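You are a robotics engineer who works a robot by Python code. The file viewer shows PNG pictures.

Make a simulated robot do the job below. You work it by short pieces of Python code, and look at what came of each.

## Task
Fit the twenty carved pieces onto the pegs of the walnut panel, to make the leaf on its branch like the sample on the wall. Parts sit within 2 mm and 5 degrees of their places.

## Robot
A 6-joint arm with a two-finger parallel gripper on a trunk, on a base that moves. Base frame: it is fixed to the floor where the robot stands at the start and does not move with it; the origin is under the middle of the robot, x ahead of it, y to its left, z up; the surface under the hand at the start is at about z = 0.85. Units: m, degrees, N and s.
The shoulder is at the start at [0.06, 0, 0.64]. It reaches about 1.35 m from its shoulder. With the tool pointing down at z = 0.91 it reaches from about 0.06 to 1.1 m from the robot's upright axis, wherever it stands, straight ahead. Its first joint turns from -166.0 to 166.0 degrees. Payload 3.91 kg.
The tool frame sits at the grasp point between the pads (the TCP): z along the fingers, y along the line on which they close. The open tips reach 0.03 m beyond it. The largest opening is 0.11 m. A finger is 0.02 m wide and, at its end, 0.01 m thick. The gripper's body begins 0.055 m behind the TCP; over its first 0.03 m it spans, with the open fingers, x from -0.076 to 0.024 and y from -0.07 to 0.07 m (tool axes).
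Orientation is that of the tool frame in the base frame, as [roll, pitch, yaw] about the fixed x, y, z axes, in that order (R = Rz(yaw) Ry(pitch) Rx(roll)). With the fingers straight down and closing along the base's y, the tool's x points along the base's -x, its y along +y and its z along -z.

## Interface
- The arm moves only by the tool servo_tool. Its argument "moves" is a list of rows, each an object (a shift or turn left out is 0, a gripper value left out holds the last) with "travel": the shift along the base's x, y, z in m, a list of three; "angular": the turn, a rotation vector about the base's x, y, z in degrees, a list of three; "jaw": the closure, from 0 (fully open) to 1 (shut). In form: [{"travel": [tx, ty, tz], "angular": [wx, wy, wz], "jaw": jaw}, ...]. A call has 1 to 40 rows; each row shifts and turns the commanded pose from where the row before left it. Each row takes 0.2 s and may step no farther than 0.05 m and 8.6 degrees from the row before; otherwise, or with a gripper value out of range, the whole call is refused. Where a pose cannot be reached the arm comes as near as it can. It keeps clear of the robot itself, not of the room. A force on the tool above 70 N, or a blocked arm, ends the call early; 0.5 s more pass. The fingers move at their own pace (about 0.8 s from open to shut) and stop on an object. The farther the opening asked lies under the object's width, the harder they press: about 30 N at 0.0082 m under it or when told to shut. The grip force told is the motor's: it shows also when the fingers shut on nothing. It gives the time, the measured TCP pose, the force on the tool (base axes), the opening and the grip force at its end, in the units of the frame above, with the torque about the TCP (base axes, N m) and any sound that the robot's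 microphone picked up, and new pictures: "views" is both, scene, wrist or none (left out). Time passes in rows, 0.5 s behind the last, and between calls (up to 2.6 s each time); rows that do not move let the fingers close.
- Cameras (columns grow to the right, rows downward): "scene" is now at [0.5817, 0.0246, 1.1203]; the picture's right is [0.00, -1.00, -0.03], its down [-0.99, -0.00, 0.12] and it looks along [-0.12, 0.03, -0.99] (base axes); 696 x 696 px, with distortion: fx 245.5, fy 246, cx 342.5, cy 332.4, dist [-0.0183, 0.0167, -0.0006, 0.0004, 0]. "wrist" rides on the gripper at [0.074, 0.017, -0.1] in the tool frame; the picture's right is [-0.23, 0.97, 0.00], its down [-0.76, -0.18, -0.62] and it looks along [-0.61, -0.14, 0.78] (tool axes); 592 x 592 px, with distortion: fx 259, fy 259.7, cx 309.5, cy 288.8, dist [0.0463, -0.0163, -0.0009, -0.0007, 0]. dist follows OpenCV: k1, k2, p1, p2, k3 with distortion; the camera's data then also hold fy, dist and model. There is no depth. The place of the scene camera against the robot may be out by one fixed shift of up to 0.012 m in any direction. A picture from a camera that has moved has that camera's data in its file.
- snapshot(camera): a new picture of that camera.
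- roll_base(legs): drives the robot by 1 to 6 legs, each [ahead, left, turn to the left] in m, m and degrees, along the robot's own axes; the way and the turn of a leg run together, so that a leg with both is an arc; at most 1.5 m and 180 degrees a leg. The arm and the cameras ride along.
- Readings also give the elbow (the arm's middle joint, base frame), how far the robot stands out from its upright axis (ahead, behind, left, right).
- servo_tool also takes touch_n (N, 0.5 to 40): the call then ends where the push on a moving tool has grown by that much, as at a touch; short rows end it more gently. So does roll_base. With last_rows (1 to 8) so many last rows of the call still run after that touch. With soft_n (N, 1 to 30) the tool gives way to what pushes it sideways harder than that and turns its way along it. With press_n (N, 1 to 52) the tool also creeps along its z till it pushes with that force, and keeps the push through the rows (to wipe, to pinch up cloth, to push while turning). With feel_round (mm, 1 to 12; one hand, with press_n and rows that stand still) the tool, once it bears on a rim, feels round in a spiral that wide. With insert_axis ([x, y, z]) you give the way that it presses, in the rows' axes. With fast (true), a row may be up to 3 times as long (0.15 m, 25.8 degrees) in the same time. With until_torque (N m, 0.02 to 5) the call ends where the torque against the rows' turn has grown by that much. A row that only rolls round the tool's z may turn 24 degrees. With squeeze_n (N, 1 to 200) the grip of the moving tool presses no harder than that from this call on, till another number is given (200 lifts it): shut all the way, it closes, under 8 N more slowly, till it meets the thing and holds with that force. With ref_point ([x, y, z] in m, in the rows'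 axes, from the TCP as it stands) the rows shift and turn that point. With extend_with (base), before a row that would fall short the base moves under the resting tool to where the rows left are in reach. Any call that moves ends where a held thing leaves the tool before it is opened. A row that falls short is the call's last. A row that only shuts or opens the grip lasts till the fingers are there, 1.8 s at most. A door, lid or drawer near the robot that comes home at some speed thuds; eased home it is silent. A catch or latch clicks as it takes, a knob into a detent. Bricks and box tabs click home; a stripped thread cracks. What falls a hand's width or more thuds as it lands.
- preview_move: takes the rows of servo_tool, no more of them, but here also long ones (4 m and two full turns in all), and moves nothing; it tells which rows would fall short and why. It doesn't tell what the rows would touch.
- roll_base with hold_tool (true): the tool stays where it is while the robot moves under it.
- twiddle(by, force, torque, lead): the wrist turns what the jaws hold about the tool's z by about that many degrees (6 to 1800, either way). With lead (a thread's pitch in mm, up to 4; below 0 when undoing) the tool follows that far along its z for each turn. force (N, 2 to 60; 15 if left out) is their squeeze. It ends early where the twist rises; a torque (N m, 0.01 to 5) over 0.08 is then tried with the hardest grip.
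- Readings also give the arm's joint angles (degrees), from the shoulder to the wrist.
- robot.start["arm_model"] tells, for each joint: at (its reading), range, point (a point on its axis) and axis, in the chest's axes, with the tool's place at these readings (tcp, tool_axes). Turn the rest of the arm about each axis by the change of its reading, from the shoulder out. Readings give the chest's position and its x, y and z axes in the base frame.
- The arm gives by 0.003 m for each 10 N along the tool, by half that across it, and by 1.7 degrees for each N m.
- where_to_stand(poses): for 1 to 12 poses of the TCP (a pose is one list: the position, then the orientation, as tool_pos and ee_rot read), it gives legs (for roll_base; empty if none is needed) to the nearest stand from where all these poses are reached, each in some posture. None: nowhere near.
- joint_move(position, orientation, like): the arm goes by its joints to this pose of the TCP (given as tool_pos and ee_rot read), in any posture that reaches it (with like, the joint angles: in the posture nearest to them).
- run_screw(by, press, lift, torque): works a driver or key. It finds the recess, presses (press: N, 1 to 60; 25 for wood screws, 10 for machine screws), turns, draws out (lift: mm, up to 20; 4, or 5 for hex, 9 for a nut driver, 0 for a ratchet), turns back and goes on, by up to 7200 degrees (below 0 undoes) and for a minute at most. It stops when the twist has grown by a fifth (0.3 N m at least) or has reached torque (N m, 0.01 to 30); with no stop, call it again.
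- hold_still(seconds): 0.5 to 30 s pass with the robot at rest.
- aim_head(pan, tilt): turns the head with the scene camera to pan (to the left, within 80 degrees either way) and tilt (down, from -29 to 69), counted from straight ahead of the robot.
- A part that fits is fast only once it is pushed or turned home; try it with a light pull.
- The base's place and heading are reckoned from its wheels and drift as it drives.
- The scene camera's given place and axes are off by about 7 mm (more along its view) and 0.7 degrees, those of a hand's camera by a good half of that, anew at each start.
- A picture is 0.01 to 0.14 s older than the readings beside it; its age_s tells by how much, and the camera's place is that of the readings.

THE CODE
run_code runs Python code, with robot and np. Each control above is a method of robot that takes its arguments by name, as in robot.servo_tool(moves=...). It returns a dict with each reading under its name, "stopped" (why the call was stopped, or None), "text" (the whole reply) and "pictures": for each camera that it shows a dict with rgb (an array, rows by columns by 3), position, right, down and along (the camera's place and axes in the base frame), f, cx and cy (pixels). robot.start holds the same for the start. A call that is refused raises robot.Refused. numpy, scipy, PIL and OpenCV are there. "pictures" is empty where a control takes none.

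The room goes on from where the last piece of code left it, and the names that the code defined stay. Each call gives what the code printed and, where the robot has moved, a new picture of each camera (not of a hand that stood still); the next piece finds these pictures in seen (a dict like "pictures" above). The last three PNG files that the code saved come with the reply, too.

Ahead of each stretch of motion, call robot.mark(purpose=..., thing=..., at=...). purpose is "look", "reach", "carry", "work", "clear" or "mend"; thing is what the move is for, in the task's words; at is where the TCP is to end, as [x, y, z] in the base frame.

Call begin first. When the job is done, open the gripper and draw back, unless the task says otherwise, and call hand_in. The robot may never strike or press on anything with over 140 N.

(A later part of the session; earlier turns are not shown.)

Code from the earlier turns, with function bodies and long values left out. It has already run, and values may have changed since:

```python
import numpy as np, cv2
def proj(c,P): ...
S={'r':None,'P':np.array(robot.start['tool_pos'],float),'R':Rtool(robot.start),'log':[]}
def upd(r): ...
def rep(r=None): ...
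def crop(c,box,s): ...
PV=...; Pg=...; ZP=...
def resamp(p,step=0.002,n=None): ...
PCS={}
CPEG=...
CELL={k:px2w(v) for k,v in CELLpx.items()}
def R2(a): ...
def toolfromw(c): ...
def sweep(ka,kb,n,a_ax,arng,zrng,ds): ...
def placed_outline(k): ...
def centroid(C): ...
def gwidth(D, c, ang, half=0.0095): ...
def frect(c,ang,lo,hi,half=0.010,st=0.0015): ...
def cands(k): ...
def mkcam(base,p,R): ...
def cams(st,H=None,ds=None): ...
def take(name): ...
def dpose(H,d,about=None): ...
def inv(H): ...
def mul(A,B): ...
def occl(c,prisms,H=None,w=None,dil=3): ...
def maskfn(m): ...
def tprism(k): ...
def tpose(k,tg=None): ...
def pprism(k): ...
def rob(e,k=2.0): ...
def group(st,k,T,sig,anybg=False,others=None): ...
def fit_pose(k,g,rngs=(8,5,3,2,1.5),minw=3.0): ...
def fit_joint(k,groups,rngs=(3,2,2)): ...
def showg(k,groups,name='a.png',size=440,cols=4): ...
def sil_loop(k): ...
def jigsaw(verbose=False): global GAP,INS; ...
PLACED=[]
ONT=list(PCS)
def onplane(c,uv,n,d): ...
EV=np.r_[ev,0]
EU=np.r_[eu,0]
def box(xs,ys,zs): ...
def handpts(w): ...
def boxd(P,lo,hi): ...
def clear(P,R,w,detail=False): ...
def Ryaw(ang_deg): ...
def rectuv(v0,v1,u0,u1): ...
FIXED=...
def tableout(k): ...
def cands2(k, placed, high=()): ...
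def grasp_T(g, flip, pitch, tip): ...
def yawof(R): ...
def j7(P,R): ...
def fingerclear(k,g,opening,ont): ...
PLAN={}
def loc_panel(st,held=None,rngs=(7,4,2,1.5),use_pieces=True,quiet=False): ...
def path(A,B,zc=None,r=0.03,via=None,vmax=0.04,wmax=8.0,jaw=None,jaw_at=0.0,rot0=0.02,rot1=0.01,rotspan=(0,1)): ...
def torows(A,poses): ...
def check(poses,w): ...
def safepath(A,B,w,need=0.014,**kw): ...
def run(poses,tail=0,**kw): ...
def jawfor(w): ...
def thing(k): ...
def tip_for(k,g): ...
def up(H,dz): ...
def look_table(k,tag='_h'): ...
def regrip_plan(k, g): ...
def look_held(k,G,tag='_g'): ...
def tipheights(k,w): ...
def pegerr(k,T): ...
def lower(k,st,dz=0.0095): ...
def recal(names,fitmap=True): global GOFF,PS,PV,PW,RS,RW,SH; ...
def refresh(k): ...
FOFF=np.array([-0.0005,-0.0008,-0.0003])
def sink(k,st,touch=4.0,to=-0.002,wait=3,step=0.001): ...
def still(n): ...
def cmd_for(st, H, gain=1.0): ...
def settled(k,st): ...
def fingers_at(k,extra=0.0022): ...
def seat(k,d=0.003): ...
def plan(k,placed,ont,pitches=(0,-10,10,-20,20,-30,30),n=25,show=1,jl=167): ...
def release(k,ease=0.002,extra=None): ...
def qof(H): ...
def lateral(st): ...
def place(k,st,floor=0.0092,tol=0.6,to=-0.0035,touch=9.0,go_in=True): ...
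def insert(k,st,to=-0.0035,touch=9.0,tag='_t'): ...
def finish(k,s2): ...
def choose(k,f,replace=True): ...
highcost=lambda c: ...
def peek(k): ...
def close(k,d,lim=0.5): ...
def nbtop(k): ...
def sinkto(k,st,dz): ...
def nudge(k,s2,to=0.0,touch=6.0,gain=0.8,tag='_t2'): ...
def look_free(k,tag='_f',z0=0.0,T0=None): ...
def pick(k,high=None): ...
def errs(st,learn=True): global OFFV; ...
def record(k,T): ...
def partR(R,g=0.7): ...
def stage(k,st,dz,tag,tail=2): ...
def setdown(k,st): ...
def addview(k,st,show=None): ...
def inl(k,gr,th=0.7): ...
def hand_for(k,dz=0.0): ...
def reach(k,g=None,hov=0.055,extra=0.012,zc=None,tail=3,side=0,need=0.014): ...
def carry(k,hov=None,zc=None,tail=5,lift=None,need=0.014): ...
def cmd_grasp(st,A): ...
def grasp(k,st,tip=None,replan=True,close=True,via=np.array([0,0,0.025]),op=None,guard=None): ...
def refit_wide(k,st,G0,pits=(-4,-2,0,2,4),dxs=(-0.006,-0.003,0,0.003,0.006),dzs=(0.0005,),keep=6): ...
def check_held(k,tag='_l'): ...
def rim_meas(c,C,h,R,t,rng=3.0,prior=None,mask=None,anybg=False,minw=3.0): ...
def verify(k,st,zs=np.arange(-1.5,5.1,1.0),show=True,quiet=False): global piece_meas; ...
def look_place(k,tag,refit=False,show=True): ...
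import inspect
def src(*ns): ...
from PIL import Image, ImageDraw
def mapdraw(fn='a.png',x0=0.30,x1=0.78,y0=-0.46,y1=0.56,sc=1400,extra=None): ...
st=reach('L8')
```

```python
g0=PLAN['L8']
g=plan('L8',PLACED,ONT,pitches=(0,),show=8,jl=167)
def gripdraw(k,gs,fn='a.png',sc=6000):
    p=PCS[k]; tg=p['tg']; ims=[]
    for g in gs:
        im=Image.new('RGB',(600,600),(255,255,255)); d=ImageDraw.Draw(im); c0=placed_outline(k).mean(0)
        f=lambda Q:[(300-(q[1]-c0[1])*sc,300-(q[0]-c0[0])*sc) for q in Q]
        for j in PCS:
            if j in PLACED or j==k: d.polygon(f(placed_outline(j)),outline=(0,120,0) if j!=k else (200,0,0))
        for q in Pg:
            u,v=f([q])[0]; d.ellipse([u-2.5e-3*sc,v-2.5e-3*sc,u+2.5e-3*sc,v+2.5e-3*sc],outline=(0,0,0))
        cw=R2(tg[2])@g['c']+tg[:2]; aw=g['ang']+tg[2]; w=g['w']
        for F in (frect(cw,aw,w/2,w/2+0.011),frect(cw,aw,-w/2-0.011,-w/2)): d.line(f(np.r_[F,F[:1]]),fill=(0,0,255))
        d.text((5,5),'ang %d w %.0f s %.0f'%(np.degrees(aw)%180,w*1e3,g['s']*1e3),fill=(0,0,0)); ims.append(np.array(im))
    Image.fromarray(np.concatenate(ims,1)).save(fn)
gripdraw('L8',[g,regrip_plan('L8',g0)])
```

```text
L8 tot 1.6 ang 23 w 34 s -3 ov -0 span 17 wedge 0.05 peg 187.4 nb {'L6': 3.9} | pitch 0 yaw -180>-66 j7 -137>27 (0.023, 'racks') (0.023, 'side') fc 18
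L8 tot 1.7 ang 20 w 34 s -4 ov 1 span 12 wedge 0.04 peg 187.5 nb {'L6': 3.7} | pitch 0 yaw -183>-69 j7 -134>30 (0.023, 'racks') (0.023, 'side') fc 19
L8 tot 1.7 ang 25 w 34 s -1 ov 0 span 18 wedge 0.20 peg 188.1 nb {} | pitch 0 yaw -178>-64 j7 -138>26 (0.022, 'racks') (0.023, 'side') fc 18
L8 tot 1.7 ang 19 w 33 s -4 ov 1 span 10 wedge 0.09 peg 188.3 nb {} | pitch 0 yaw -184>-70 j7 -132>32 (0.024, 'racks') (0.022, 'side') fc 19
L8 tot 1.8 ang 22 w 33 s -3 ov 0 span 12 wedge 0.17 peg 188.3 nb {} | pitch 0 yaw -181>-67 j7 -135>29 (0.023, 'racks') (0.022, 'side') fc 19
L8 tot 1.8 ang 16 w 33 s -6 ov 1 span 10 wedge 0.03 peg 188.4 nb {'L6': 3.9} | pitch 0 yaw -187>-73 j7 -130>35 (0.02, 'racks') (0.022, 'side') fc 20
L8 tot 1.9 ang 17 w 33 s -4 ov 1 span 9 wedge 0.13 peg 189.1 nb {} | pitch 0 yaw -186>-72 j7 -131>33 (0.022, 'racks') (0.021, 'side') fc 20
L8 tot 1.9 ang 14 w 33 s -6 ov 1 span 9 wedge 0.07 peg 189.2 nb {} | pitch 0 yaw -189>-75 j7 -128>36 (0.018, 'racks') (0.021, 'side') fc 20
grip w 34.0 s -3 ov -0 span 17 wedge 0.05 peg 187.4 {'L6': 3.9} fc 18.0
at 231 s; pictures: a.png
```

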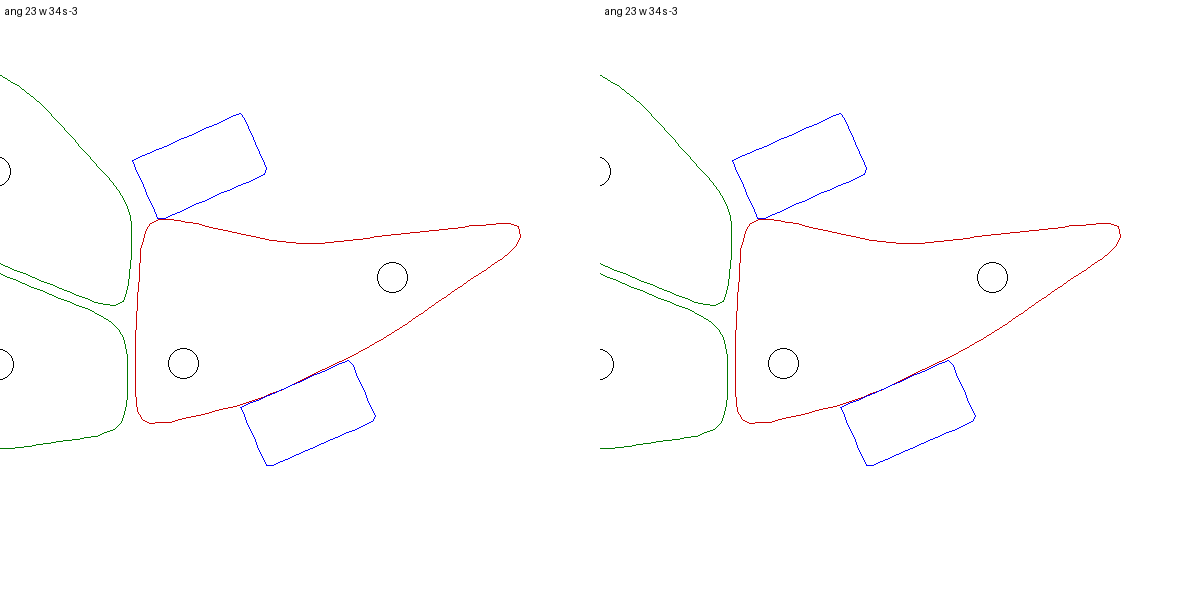

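```python
k='L8'; p=PCS[k]; D=resamp(p['C'],0.0005)
L=[]
for g in cands2(k,PLACED):
    hi,lo,A1,A2=gwidth(D,g['c'],g['ang']); m=min(0.01-abs((A1[0]+A1[1])/2),0.01-abs((A2[0]+A2[1])/2))
    L.append((g,m,A1,A2))
for g,m,A1,A2 in sorted([l for l in L if l[1]>0.002],key=lambda l:l[0]['cost'])[:14]:
    print('ang %.0f s %.1f w %.1f cost %.2f m %.1f ov %.1f'%(np.degrees(g['ang']+p['tg'][2])%180,g['s']*1e3,g['w']*1e3,g['cost'],m*1e3,g['ov']*1e3),np.round(np.array(A1)*1e3,1),np.round(np.array(A2)*1e3,1),{j:round(d*1e3,1) for j,d in g['nb'].items()})
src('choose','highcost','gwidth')
```

```text
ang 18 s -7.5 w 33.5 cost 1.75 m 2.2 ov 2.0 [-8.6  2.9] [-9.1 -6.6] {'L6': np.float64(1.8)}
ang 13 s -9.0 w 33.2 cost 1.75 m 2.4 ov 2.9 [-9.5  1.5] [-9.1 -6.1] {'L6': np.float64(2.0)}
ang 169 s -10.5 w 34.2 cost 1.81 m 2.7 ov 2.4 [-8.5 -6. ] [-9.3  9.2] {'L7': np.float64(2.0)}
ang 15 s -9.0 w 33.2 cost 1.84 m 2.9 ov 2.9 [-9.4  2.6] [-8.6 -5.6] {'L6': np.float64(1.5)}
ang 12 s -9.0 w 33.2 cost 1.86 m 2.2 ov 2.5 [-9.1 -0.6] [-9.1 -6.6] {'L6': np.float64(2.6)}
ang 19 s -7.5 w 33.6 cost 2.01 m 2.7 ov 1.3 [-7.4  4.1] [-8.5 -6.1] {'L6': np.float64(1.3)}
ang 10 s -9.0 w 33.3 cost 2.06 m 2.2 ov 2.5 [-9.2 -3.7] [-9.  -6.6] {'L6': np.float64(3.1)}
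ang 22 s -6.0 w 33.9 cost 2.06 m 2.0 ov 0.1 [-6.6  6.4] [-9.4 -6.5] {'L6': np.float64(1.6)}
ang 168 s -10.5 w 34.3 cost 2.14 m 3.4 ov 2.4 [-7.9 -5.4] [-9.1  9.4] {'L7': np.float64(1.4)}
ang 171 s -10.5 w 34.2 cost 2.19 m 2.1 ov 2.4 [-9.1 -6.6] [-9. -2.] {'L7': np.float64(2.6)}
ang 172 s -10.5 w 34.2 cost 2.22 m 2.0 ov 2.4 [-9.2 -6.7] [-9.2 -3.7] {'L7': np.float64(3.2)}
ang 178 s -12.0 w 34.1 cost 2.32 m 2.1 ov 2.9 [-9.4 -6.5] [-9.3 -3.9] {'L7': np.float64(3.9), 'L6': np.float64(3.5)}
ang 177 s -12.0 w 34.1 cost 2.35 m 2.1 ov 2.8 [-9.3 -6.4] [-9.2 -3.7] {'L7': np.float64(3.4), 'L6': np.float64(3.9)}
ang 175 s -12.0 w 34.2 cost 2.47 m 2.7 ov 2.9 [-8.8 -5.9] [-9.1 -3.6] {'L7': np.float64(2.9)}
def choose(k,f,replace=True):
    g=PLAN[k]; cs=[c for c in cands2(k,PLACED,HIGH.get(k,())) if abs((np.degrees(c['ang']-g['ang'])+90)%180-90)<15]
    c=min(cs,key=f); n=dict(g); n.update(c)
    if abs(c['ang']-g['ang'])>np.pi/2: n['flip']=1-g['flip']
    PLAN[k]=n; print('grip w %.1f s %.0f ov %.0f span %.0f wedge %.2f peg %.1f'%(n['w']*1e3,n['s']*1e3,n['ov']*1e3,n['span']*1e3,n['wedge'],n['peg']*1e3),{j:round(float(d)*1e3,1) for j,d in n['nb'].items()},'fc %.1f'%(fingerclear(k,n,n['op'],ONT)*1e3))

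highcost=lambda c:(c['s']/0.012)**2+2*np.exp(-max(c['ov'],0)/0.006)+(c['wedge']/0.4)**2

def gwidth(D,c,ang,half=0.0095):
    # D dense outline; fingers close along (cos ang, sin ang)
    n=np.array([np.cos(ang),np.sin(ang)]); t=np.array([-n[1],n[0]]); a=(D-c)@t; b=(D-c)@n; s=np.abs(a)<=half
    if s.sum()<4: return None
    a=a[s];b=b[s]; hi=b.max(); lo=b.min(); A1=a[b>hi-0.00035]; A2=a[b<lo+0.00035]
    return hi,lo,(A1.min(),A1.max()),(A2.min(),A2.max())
at 231 s; pictures: none, as the robot has not moved
```

```python
choose('L8',lambda c:abs(np.degrees(c['ang']+p['tg'][2])%180-12)+abs(c['s']+0.009)*1e3)
st=grasp('L8',st,replan=False)
```

```text
grip w 33.2 s -9 ov 2 span 8 wedge 0.04 peg 187.8 {'L6': 2.6} fc 19.5
clear (0.012, 'racks')
t 232.5 pos [0.5568, 0.4555, 0.8851] rot [179.9, 0.1, -12.6] F [-0.3, -0.3, -0.3] T [-0.02, 0.0, 0.01] w 0.0312 g 29.8 stop None
L8 moved [0.15 0.05 0.1 ] sd [0.03 0.07 0.08] res 0.06 h 12.3
inset 0.87 gap 1.60
in hand: off plan [4.  3.3 1.6] [ 0.18 -0.35 -8.29] z 0.8509 tilt [ 0.3  -0.12] [0.3, 0.26] [82, 92] res 0.12
fingertips over the bottom (mm) [4.6 4.7 4.5 4.6] h 12.3
finger room: peg 9 195.4 mm {}
   H-cmd [-3.7 -3.1  1.8] OFFV [-2.6 -3.7  0.4]
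at 233 s; pictures: scene, wrist, a.png
```

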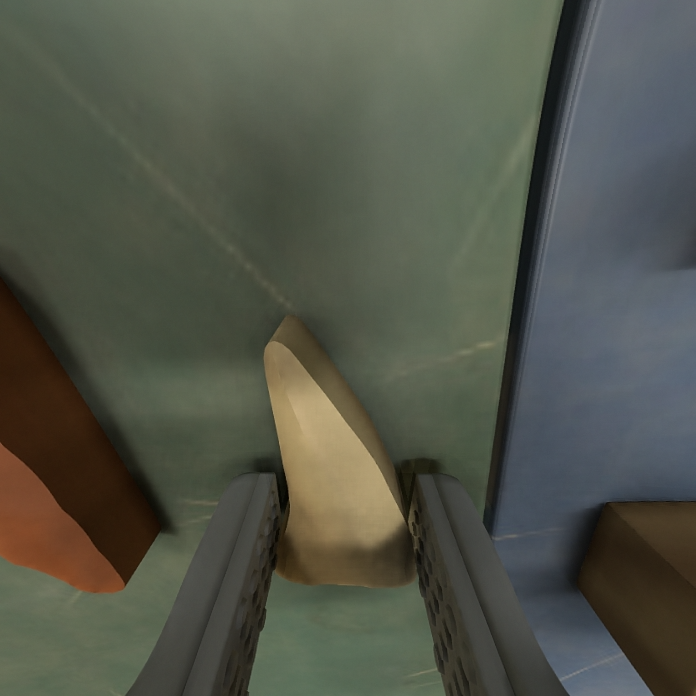

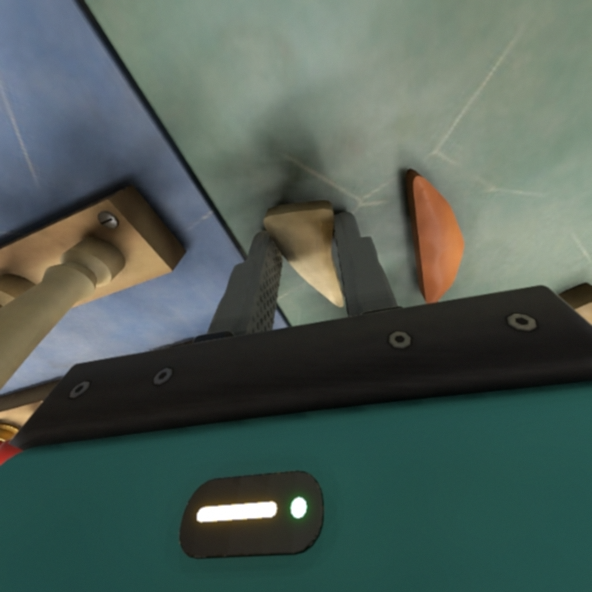

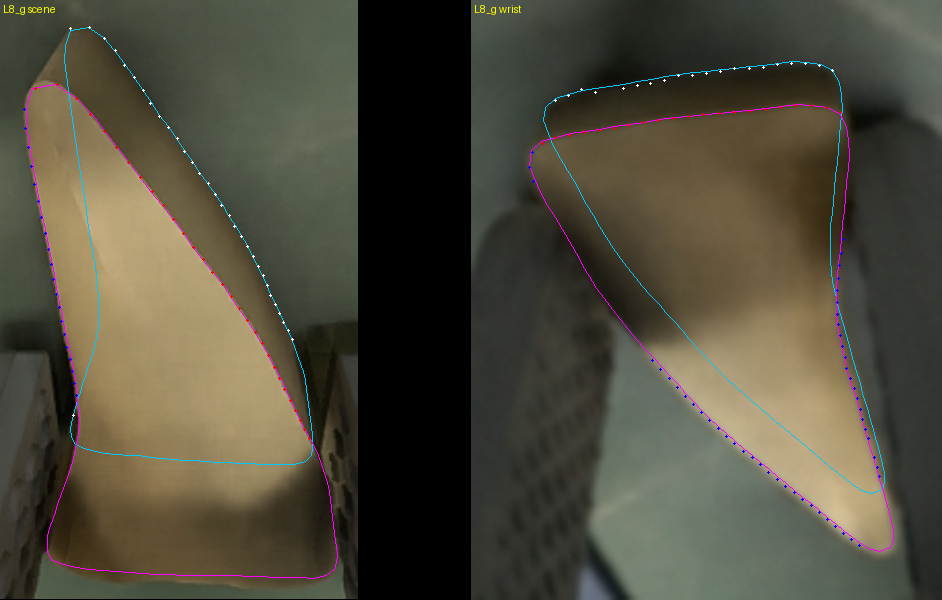

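```python
def helddraw(k,fn='a.png',sc=8000):
    p=PCS[k]; G=p['G']; Q=np.c_[p['C'],np.full(len(p['C']),0.008)]@G[1].T+G[0]; w=S['r']['grip_width']
    im=Image.new('RGB',(900,600),(255,255,255)); d=ImageDraw.Draw(im); f=lambda Q:[(450+q[0]*sc,300+q[1]*sc) for q in Q]
    d.polygon(f(Q),outline=(200,0,0))
    for s_ in(-1,1): d.polygon(f(np.array([[-.01,s_*(w/2+.001)],[.01,s_*(w/2+.001)],[.01,s_*(w/2+.011)],[-.01,s_*(w/2+.011)]])+FOFF[:2]),outline=(0,0,255))
    im.save(fn); m=np.abs(Q[:,0]-FOFF[0])<0.01
    print('contacts x',Q[m][np.argmax(Q[m,1])].round(4),Q[m][np.argmin(Q[m,1])].round(4),'w',w,FOFF)
helddraw('L8'); print(st['gr']['T'][0],PCS['L8']['t'])
im=take('L8_chk'); 
Image.fromarray(seen['wrist']['rgb']).crop((230,170,400,340)).resize((850,850),Image.LANCZOS).save('b.png')
```

```text
contacts x [0.0086 0.0153 0.0264] [ 0.009  -0.0169  0.0263] w 0.0312 [-0.0005 -0.0008 -0.0003]
[0.5495 0.4539 0.8509] [0.5471 0.4562 0.8505]
at 233 s; pictures: a.png, b.png
```

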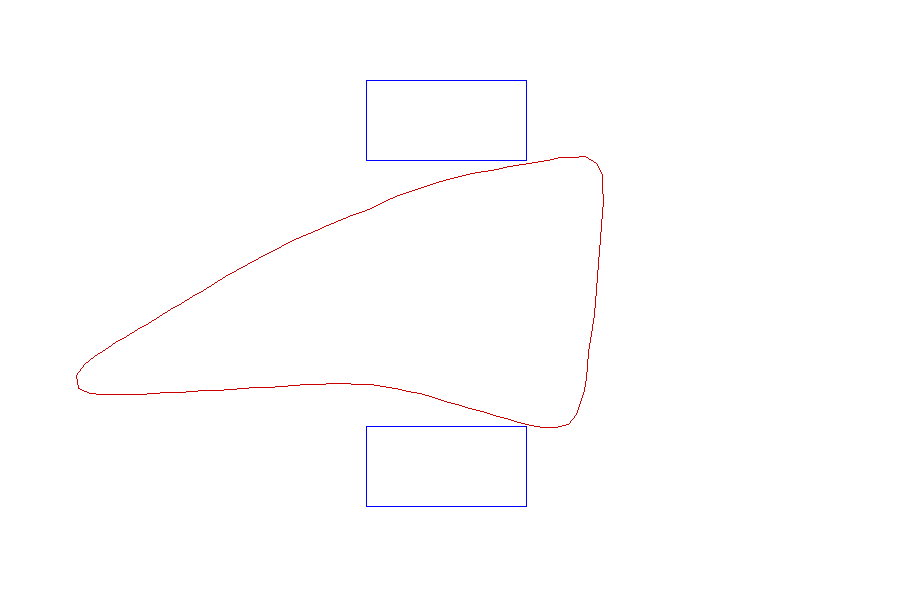

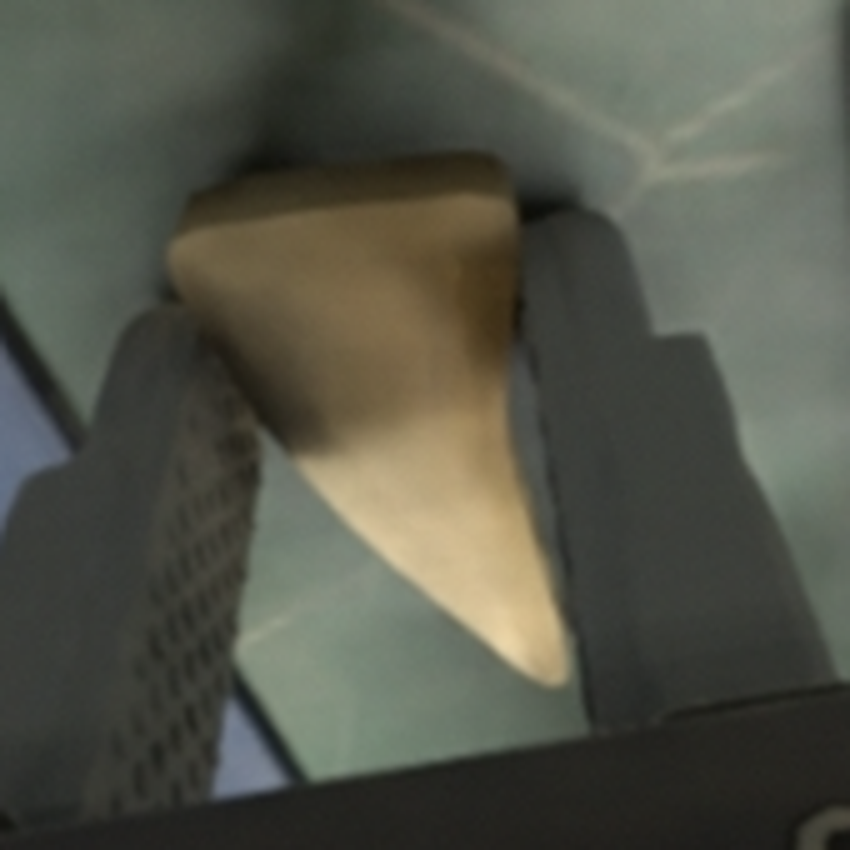

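```python
G1=PCS['L8']['G']
r=upd(robot.hold_still(seconds=2.0)); rep()
check_held('L8'); print((PCS['L8']['G'][0]-G1[0])*1e3)
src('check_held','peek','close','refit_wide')
```

```text
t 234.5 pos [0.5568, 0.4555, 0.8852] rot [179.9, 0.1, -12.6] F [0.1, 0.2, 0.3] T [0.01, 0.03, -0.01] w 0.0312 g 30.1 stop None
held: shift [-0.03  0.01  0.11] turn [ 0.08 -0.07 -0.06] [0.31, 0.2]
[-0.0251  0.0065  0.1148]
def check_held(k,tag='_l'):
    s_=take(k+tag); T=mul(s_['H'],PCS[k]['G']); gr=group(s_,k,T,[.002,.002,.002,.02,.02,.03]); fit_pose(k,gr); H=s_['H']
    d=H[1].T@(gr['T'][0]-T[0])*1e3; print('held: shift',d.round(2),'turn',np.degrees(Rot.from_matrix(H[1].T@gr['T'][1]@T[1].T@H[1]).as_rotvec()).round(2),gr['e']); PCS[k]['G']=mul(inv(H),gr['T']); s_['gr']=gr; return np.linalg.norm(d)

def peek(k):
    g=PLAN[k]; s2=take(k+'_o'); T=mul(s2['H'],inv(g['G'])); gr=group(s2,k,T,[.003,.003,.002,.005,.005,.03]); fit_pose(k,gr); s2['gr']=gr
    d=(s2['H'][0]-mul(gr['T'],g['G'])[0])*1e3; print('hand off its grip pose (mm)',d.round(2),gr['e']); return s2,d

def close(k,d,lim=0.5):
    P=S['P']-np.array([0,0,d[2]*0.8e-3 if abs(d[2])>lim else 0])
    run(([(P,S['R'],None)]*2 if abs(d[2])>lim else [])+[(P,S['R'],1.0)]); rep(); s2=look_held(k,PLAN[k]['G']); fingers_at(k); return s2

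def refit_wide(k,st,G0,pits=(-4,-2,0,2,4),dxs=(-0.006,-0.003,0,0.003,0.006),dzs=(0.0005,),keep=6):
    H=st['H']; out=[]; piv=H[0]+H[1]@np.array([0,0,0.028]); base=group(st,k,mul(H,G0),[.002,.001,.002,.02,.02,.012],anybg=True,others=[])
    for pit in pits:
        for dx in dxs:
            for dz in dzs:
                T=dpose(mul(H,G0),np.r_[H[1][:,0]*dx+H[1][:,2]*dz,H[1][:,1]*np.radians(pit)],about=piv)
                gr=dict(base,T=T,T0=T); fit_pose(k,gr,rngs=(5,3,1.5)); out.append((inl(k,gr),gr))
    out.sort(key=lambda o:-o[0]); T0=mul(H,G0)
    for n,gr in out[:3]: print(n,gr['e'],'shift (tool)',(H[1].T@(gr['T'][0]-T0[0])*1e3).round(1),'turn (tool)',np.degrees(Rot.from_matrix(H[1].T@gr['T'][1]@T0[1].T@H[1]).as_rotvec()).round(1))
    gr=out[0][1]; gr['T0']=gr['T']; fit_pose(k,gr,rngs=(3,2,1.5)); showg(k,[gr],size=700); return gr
at 235 s; pictures: scene, wrist
```

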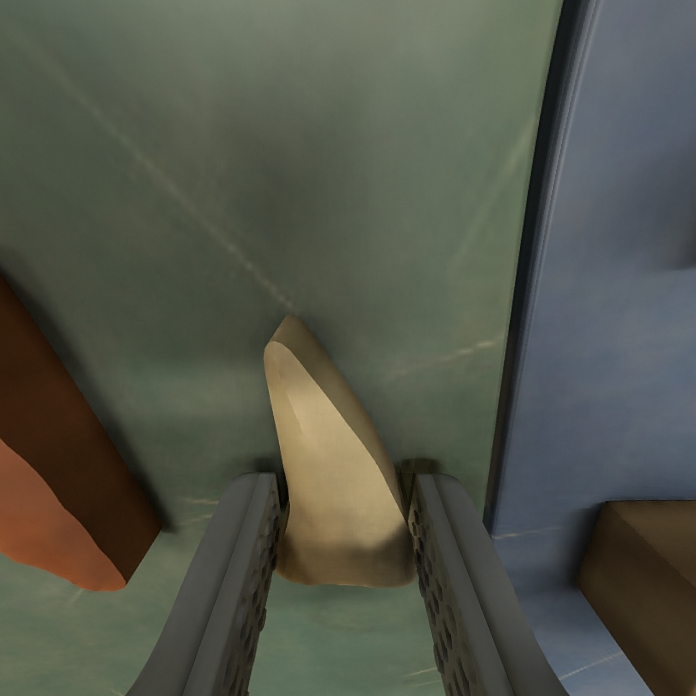

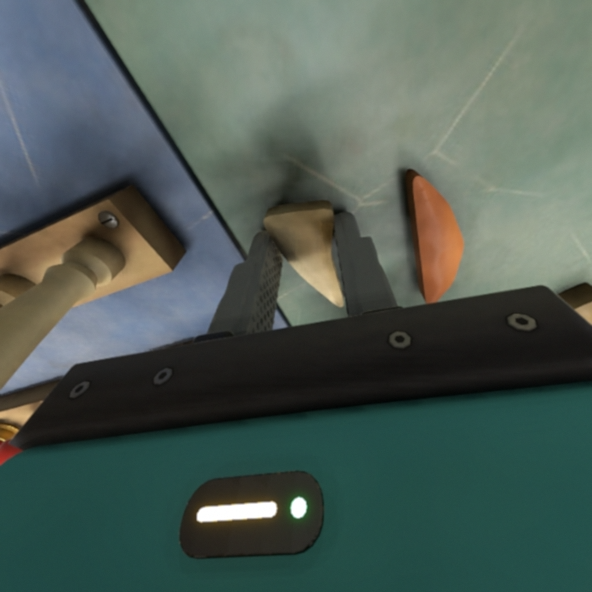

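```python
k='L8'
robot.mark(purpose='carry',thing=thing(k),at=[float(v) for v in hand_for(k)[0]])
P0,R0=S['P'].copy(),S['R'].copy()
run([(P0+[0,-0.0,0.006],R0,None),(P0+[0,-0.002,0.016],R0,None),(P0+[0,-0.006,0.028],R0,None)]); rep()
d=check_held(k)
if d<1.0:
    st=carry(k,need=0.012); fingers_at(k)
```

```text
t 235.5 pos [0.5592, 0.4503, 0.912] rot [179.9, 0.1, -12.6] F [0.0, -0.4, 0.2] T [0.0, 0.0, 0.02] w 0.0312 g 29.7 stop None
held: shift [ 0.01 -0.01 -0.18] turn [-0.05  0.1   0.04] [0.23, 0.14]
carry L8 35 rows (0.015, 'racks') 126
t 244.4 pos [0.4398, -0.3001, 0.9253] rot [179.9, -0.4, 93.2] F [-1.0, 0.8, -1.0] T [0.02, 0.02, 0.01] w 0.0312 g 30.4 stop None
loc L8_p d [-0.3 -1.9 -1.  -1.4 -5.6 -2.7] sd [0.14 0.22 0.21] ds [ 0.04 -0.02 -0.03] [(21, 0.18), (236, 0.75)]
 in hand moved [ 0.04 -0.18  0.04] [-0.1 -0.2  0.2] [0.26, 0.32] | holes off pegs [[2.68, -0.25, 21.98], [2.53, -0.31, 22.16]]
   H-cmd [-0.2 -3.8 -0.1] OFFV [-1.7 -3.7  0.2]
finger room: peg 9 195.2 mm {}
at 244 s; pictures: scene, wrist, a.png
```

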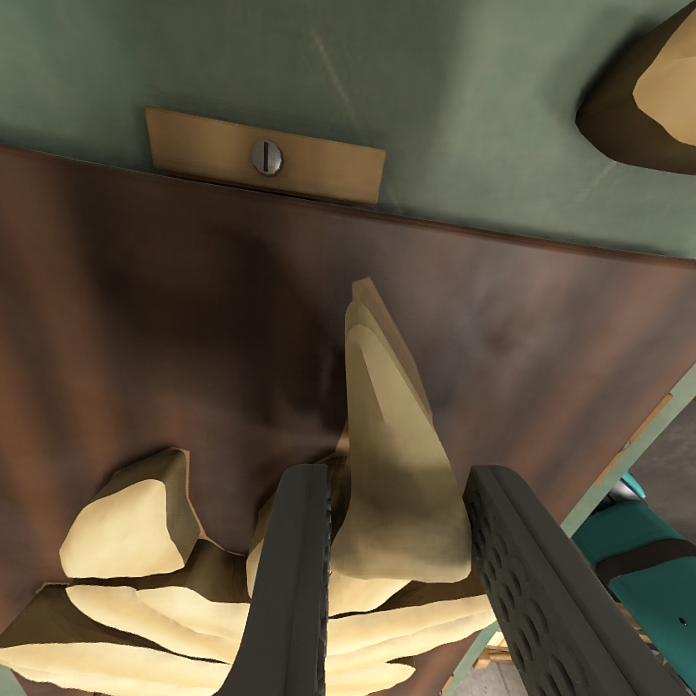

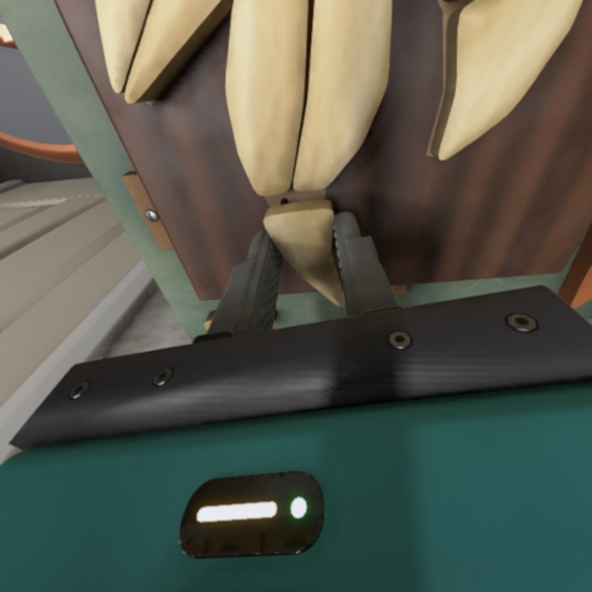

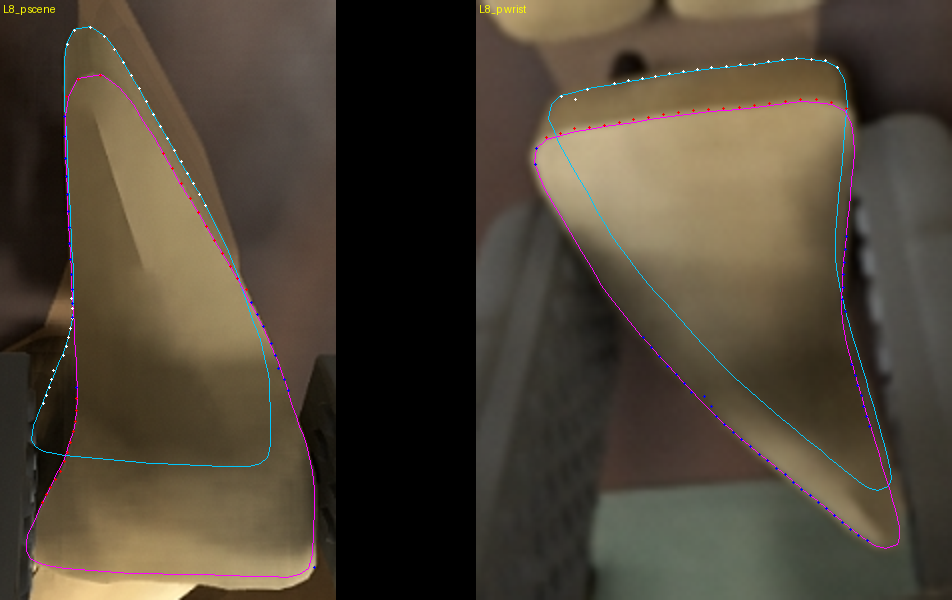

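```python
print(st.keys()); print(type(st['ME']), [type(m) for m in st['ME']] if isinstance(st['ME'],(list,tuple)) else '')
cs=cams(st); print(type(cs), type(cs[0]), cs[0].keys() if isinstance(cs[0],dict) else [type(x) for x in cs[0]])
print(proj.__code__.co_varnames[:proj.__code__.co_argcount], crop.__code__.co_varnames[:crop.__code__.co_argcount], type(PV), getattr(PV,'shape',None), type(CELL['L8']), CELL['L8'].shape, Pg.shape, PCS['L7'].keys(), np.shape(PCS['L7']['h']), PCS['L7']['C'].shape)
import dis
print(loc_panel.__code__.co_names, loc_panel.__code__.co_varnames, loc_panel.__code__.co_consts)
```

```text
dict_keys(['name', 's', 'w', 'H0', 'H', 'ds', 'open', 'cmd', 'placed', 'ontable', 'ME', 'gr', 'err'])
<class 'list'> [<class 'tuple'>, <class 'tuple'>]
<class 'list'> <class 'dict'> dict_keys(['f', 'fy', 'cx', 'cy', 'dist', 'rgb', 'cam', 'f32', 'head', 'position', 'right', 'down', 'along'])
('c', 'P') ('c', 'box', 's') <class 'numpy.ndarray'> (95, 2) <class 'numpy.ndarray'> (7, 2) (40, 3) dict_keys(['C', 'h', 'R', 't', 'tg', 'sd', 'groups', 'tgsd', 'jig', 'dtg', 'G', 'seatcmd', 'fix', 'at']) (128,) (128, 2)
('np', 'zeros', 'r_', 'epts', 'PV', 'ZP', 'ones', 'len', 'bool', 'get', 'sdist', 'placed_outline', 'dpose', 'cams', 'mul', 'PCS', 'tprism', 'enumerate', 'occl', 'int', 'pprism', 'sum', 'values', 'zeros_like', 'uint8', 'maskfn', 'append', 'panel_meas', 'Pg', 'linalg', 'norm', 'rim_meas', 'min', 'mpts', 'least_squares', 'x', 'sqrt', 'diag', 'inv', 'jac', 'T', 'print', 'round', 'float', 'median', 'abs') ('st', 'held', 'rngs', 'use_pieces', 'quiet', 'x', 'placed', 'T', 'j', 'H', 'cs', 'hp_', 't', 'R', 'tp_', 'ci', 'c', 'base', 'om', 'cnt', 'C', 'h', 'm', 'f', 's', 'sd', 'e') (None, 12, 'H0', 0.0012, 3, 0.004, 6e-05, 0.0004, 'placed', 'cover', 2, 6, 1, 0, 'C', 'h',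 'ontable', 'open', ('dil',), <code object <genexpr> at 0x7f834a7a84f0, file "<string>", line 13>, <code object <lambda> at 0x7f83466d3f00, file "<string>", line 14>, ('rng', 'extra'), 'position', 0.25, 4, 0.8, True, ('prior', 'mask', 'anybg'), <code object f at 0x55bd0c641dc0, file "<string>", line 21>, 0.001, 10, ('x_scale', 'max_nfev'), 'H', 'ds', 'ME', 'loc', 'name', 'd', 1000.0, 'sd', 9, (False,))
at 244 s; pictures: none, as the robot has not moved
```

```python
def overlay(st,fn='a.png',boxes=None,s=2,held=None):
    ims=[]
    for ci,c in enumerate(cams(st)):
        b=boxes[ci] if boxes else (0,0,c['rgb'].shape[1],c['rgb'].shape[0])
        rgb=(np.clip(c['rgb']/255.,0,1)**0.7*255).astype(np.uint8)
        im=Image.fromarray(rgb).crop(b).resize((int((b[2]-b[0])*s),int((b[3]-b[1])*s)),Image.LANCZOS); d=ImageDraw.Draw(im)
        def dots(Q,col,r=0.6):
            ok=((Q-c['position'])@c['along'])>0.3*np.linalg.norm(Q-c['position'],axis=1)
            if not ok.any(): return
            for u,v in proj(c,Q[ok]):
                u=(u+0.5-b[0])*s; v=(v+0.5-b[1])*s; d.ellipse([u-r,v-r,u+r,v+r],fill=col)
        O=resamp(PV,0.002); dots(np.c_[O,np.full(len(O),ZP)],(0,255,255))
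        for j in PLACED:
            q=PCS[j]; T=q['at']; dots(np.c_[q['C'],q['h']]@T[1].T+T[0],(255,0,255))
        a=np.linspace(0,2*np.pi,16,endpoint=False)
        for i,q in enumerate(Pg):
            if any(i in CPEG[j] for j in PLACED): continue
            dots(np.c_[q[0]+.0025*np.cos(a),q[1]+.0025*np.sin(a),np.full(16,ZP+0.006)],(0,255,0))
        ims.append(im)
    W=sum(i.size[0] for i in ims); Hh=max(i.size[1] for i in ims); o=Image.new('RGB',(W,Hh)); x=0
    for i in ims: o.paste(i,(x,0)); x+=i.size[0]
    o.save(fn)
overlay(st,'a.png',[(0,240,520,696),(60,0,592,330)],s=1.8)
overlay(st,'b.png',[(300,260,460,460),(220,130,400,260)],s=4.5)
```

```text
at 244 s; pictures: a.png, b.png
```

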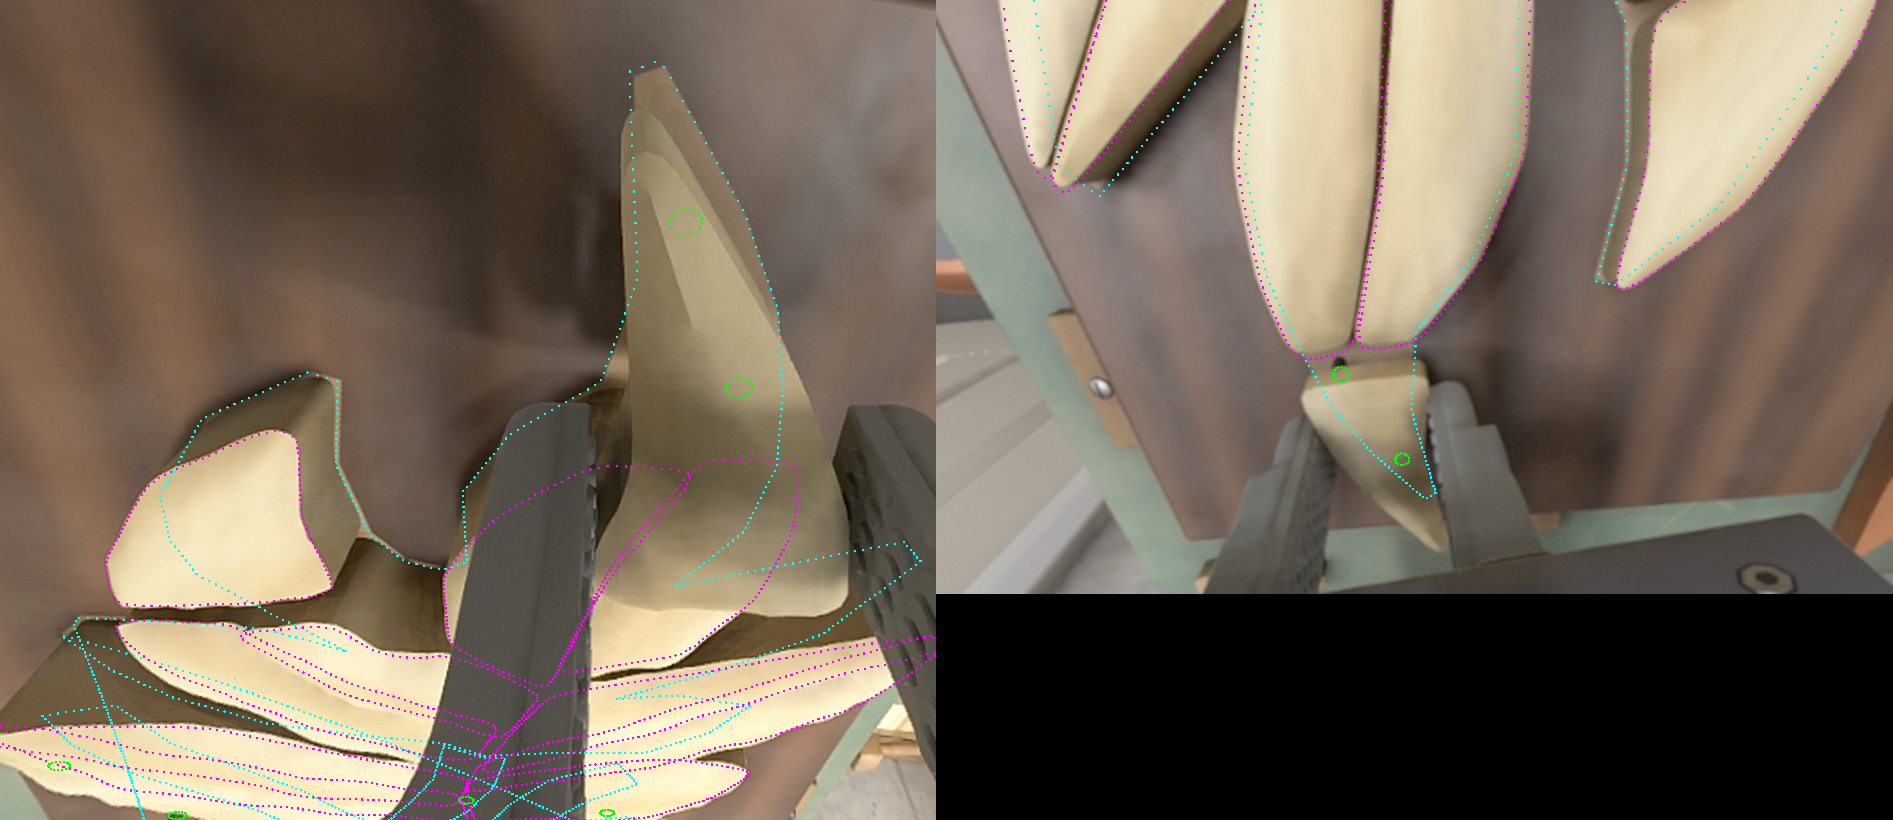

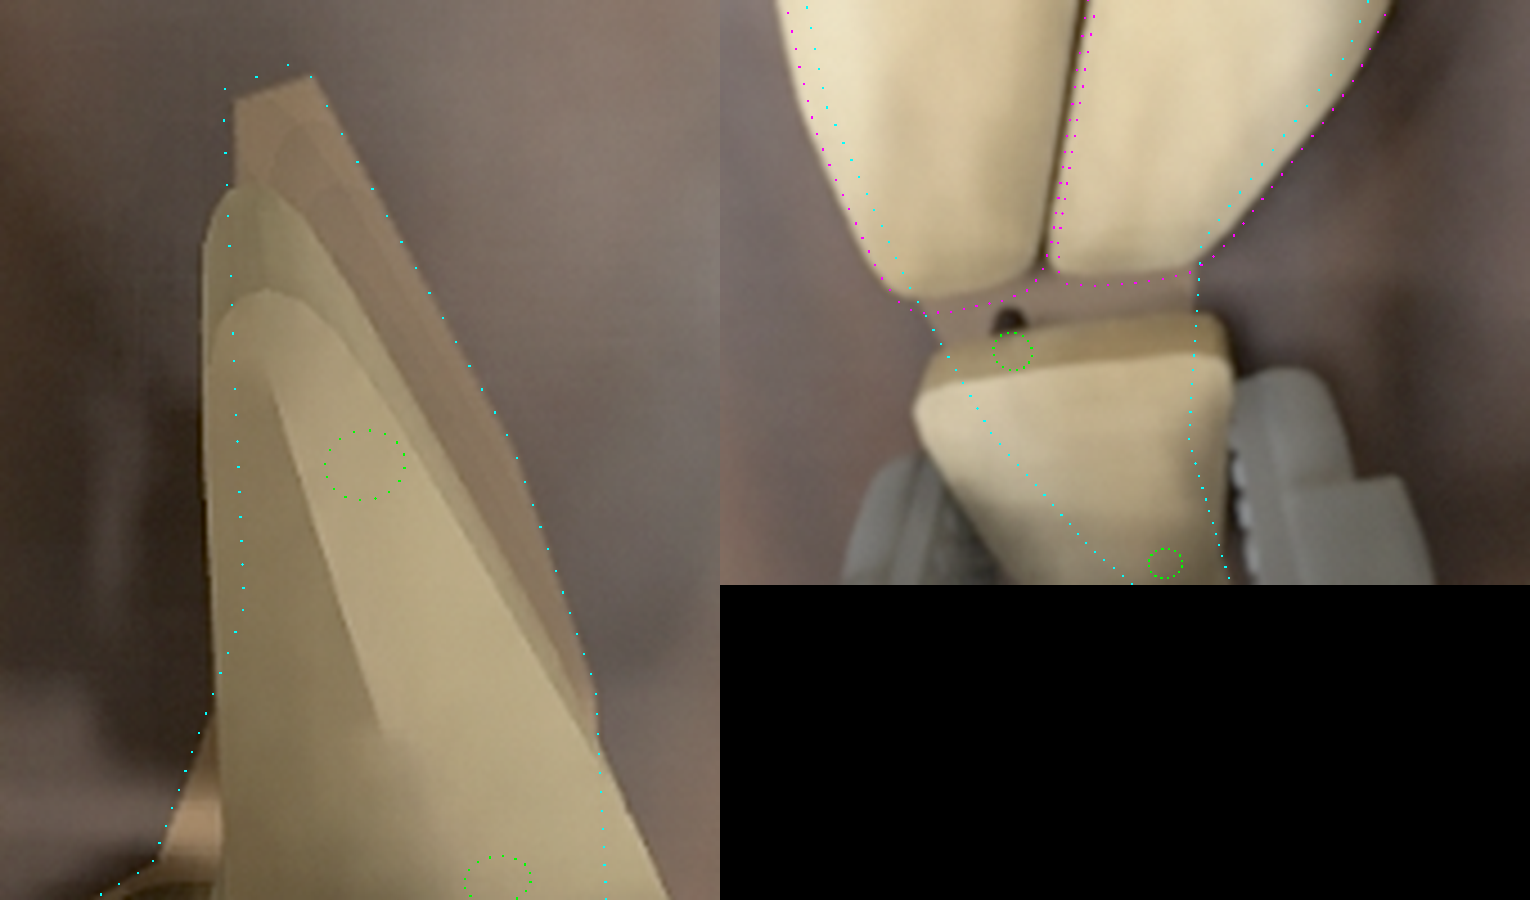

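```python
H00=st['H0']
for dx in(-1.5,0):
  for dy in(-5,-3.5,-2):
    s_=dict(st); s_['H0']=(H00[0]+np.array([dx,dy,0])*1e-3,H00[1]); loc_panel(s_,held=('L8',PCS['L8']['G']))
    print('   total',((s_['H'][0]-H00[0])*1e3).round(2))
print([ (type(a),getattr(a,'shape',len(a))) for m in st['ME'] for a in m])
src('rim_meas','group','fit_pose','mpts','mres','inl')
```

```text
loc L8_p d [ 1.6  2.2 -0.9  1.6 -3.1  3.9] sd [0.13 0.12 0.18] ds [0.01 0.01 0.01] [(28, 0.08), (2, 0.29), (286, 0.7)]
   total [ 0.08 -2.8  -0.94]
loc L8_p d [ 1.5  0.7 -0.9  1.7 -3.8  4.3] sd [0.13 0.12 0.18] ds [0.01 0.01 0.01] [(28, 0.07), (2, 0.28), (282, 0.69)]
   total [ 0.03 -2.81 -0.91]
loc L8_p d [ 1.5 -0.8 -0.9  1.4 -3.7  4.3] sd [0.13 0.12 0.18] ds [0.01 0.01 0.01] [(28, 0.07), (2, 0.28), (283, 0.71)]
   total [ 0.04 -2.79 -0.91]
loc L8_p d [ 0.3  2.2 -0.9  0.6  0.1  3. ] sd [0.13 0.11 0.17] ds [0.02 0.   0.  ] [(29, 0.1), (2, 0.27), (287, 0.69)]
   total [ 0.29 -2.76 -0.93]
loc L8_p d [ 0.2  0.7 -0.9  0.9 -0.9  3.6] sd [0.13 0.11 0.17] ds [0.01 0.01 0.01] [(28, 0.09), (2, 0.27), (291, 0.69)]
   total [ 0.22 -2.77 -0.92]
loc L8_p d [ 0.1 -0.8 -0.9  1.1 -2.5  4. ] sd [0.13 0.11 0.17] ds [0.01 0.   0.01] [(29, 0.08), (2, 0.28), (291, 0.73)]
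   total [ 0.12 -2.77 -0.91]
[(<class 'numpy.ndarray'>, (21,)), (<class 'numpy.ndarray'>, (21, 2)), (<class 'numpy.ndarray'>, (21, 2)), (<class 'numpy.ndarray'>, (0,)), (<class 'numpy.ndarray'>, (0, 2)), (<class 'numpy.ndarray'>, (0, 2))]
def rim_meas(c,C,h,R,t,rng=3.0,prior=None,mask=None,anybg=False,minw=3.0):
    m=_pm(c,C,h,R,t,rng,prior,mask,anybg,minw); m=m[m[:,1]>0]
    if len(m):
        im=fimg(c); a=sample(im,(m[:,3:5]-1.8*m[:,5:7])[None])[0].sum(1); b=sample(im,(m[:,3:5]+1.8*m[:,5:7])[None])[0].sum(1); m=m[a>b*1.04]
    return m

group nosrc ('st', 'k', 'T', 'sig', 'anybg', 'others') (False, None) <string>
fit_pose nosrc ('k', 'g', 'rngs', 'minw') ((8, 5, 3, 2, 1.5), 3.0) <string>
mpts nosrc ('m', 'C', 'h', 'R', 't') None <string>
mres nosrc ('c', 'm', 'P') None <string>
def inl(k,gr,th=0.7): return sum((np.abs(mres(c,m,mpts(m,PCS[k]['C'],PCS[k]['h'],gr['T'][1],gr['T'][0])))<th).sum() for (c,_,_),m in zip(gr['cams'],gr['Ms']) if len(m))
at 244 s; pictures: none, as the robot has not moved
```

```python
s_=dict(st); s_['H0']=(H00[0]+np.array([0,-3,-0.5])*1e-3,H00[1]); loc_panel(s_,held=('L8',PCS['L8']['G']))
overlay(s_,'a.png',[(0,240,520,696),(60,0,592,330)],s=1.8)
overlay(s_,'b.png',[(300,260,460,460),(220,130,400,260)],s=4.5)
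for j in PLACED: print(j,pegerr(j,PCS[j]['at']).round(2).tolist(),(PCS[j]['fix'][:2]-PCS[j]['tg'][:2]).round(4))
```

```text
loc L8_p d [ 0.2  0.2 -0.4  1.  -1.7  3.7] sd [0.13 0.11 0.17] ds [0.01 0.   0.01] [(28, 0.08), (2, 0.28), (293, 0.71)]
L7 [[0.05, -0.29, -0.5], [0.26, -0.36, -0.5]] [ 0.0002 -0.0003]
L1 [[-0.48, -0.24, -0.5], [-0.47, -0.22, -0.5]] [-0.0005 -0.0002]
L3 [[-0.11, -0.12, -0.5], [-0.03, -0.04, -0.5]] [-0.0001 -0.0001]
L4 [[-0.11, 0.36, -0.5], [-0.09, 0.4, -0.5]] [-0.0001  0.0004]
L6 [[-0.21, 0.1, -0.5], [-0.34, 0.14, -0.5]] [-0.0003  0.0001]
L2 [[-0.21, -0.11, -0.5], [-0.21, -0.12, -0.5]] [-0.0002 -0.0001]
L11 [[0.22, 0.47, -0.5], [0.28, 0.28, -0.5]] [0.0002 0.0004]
L10 [[0.04, -0.42, -0.5], [0.12, -0.52, -0.5]] [ 0.0001 -0.0005]
L9 [[-0.08, -0.29, -0.5], [-0.13, -0.22, -0.5]] [-0.0001 -0.0002]
L5 [[-0.23, -0.09, -0.5], [-0.4, 0.04, -0.5]] [-0.0003 -0.    ]
at 244 s; pictures: a.png, b.png
```

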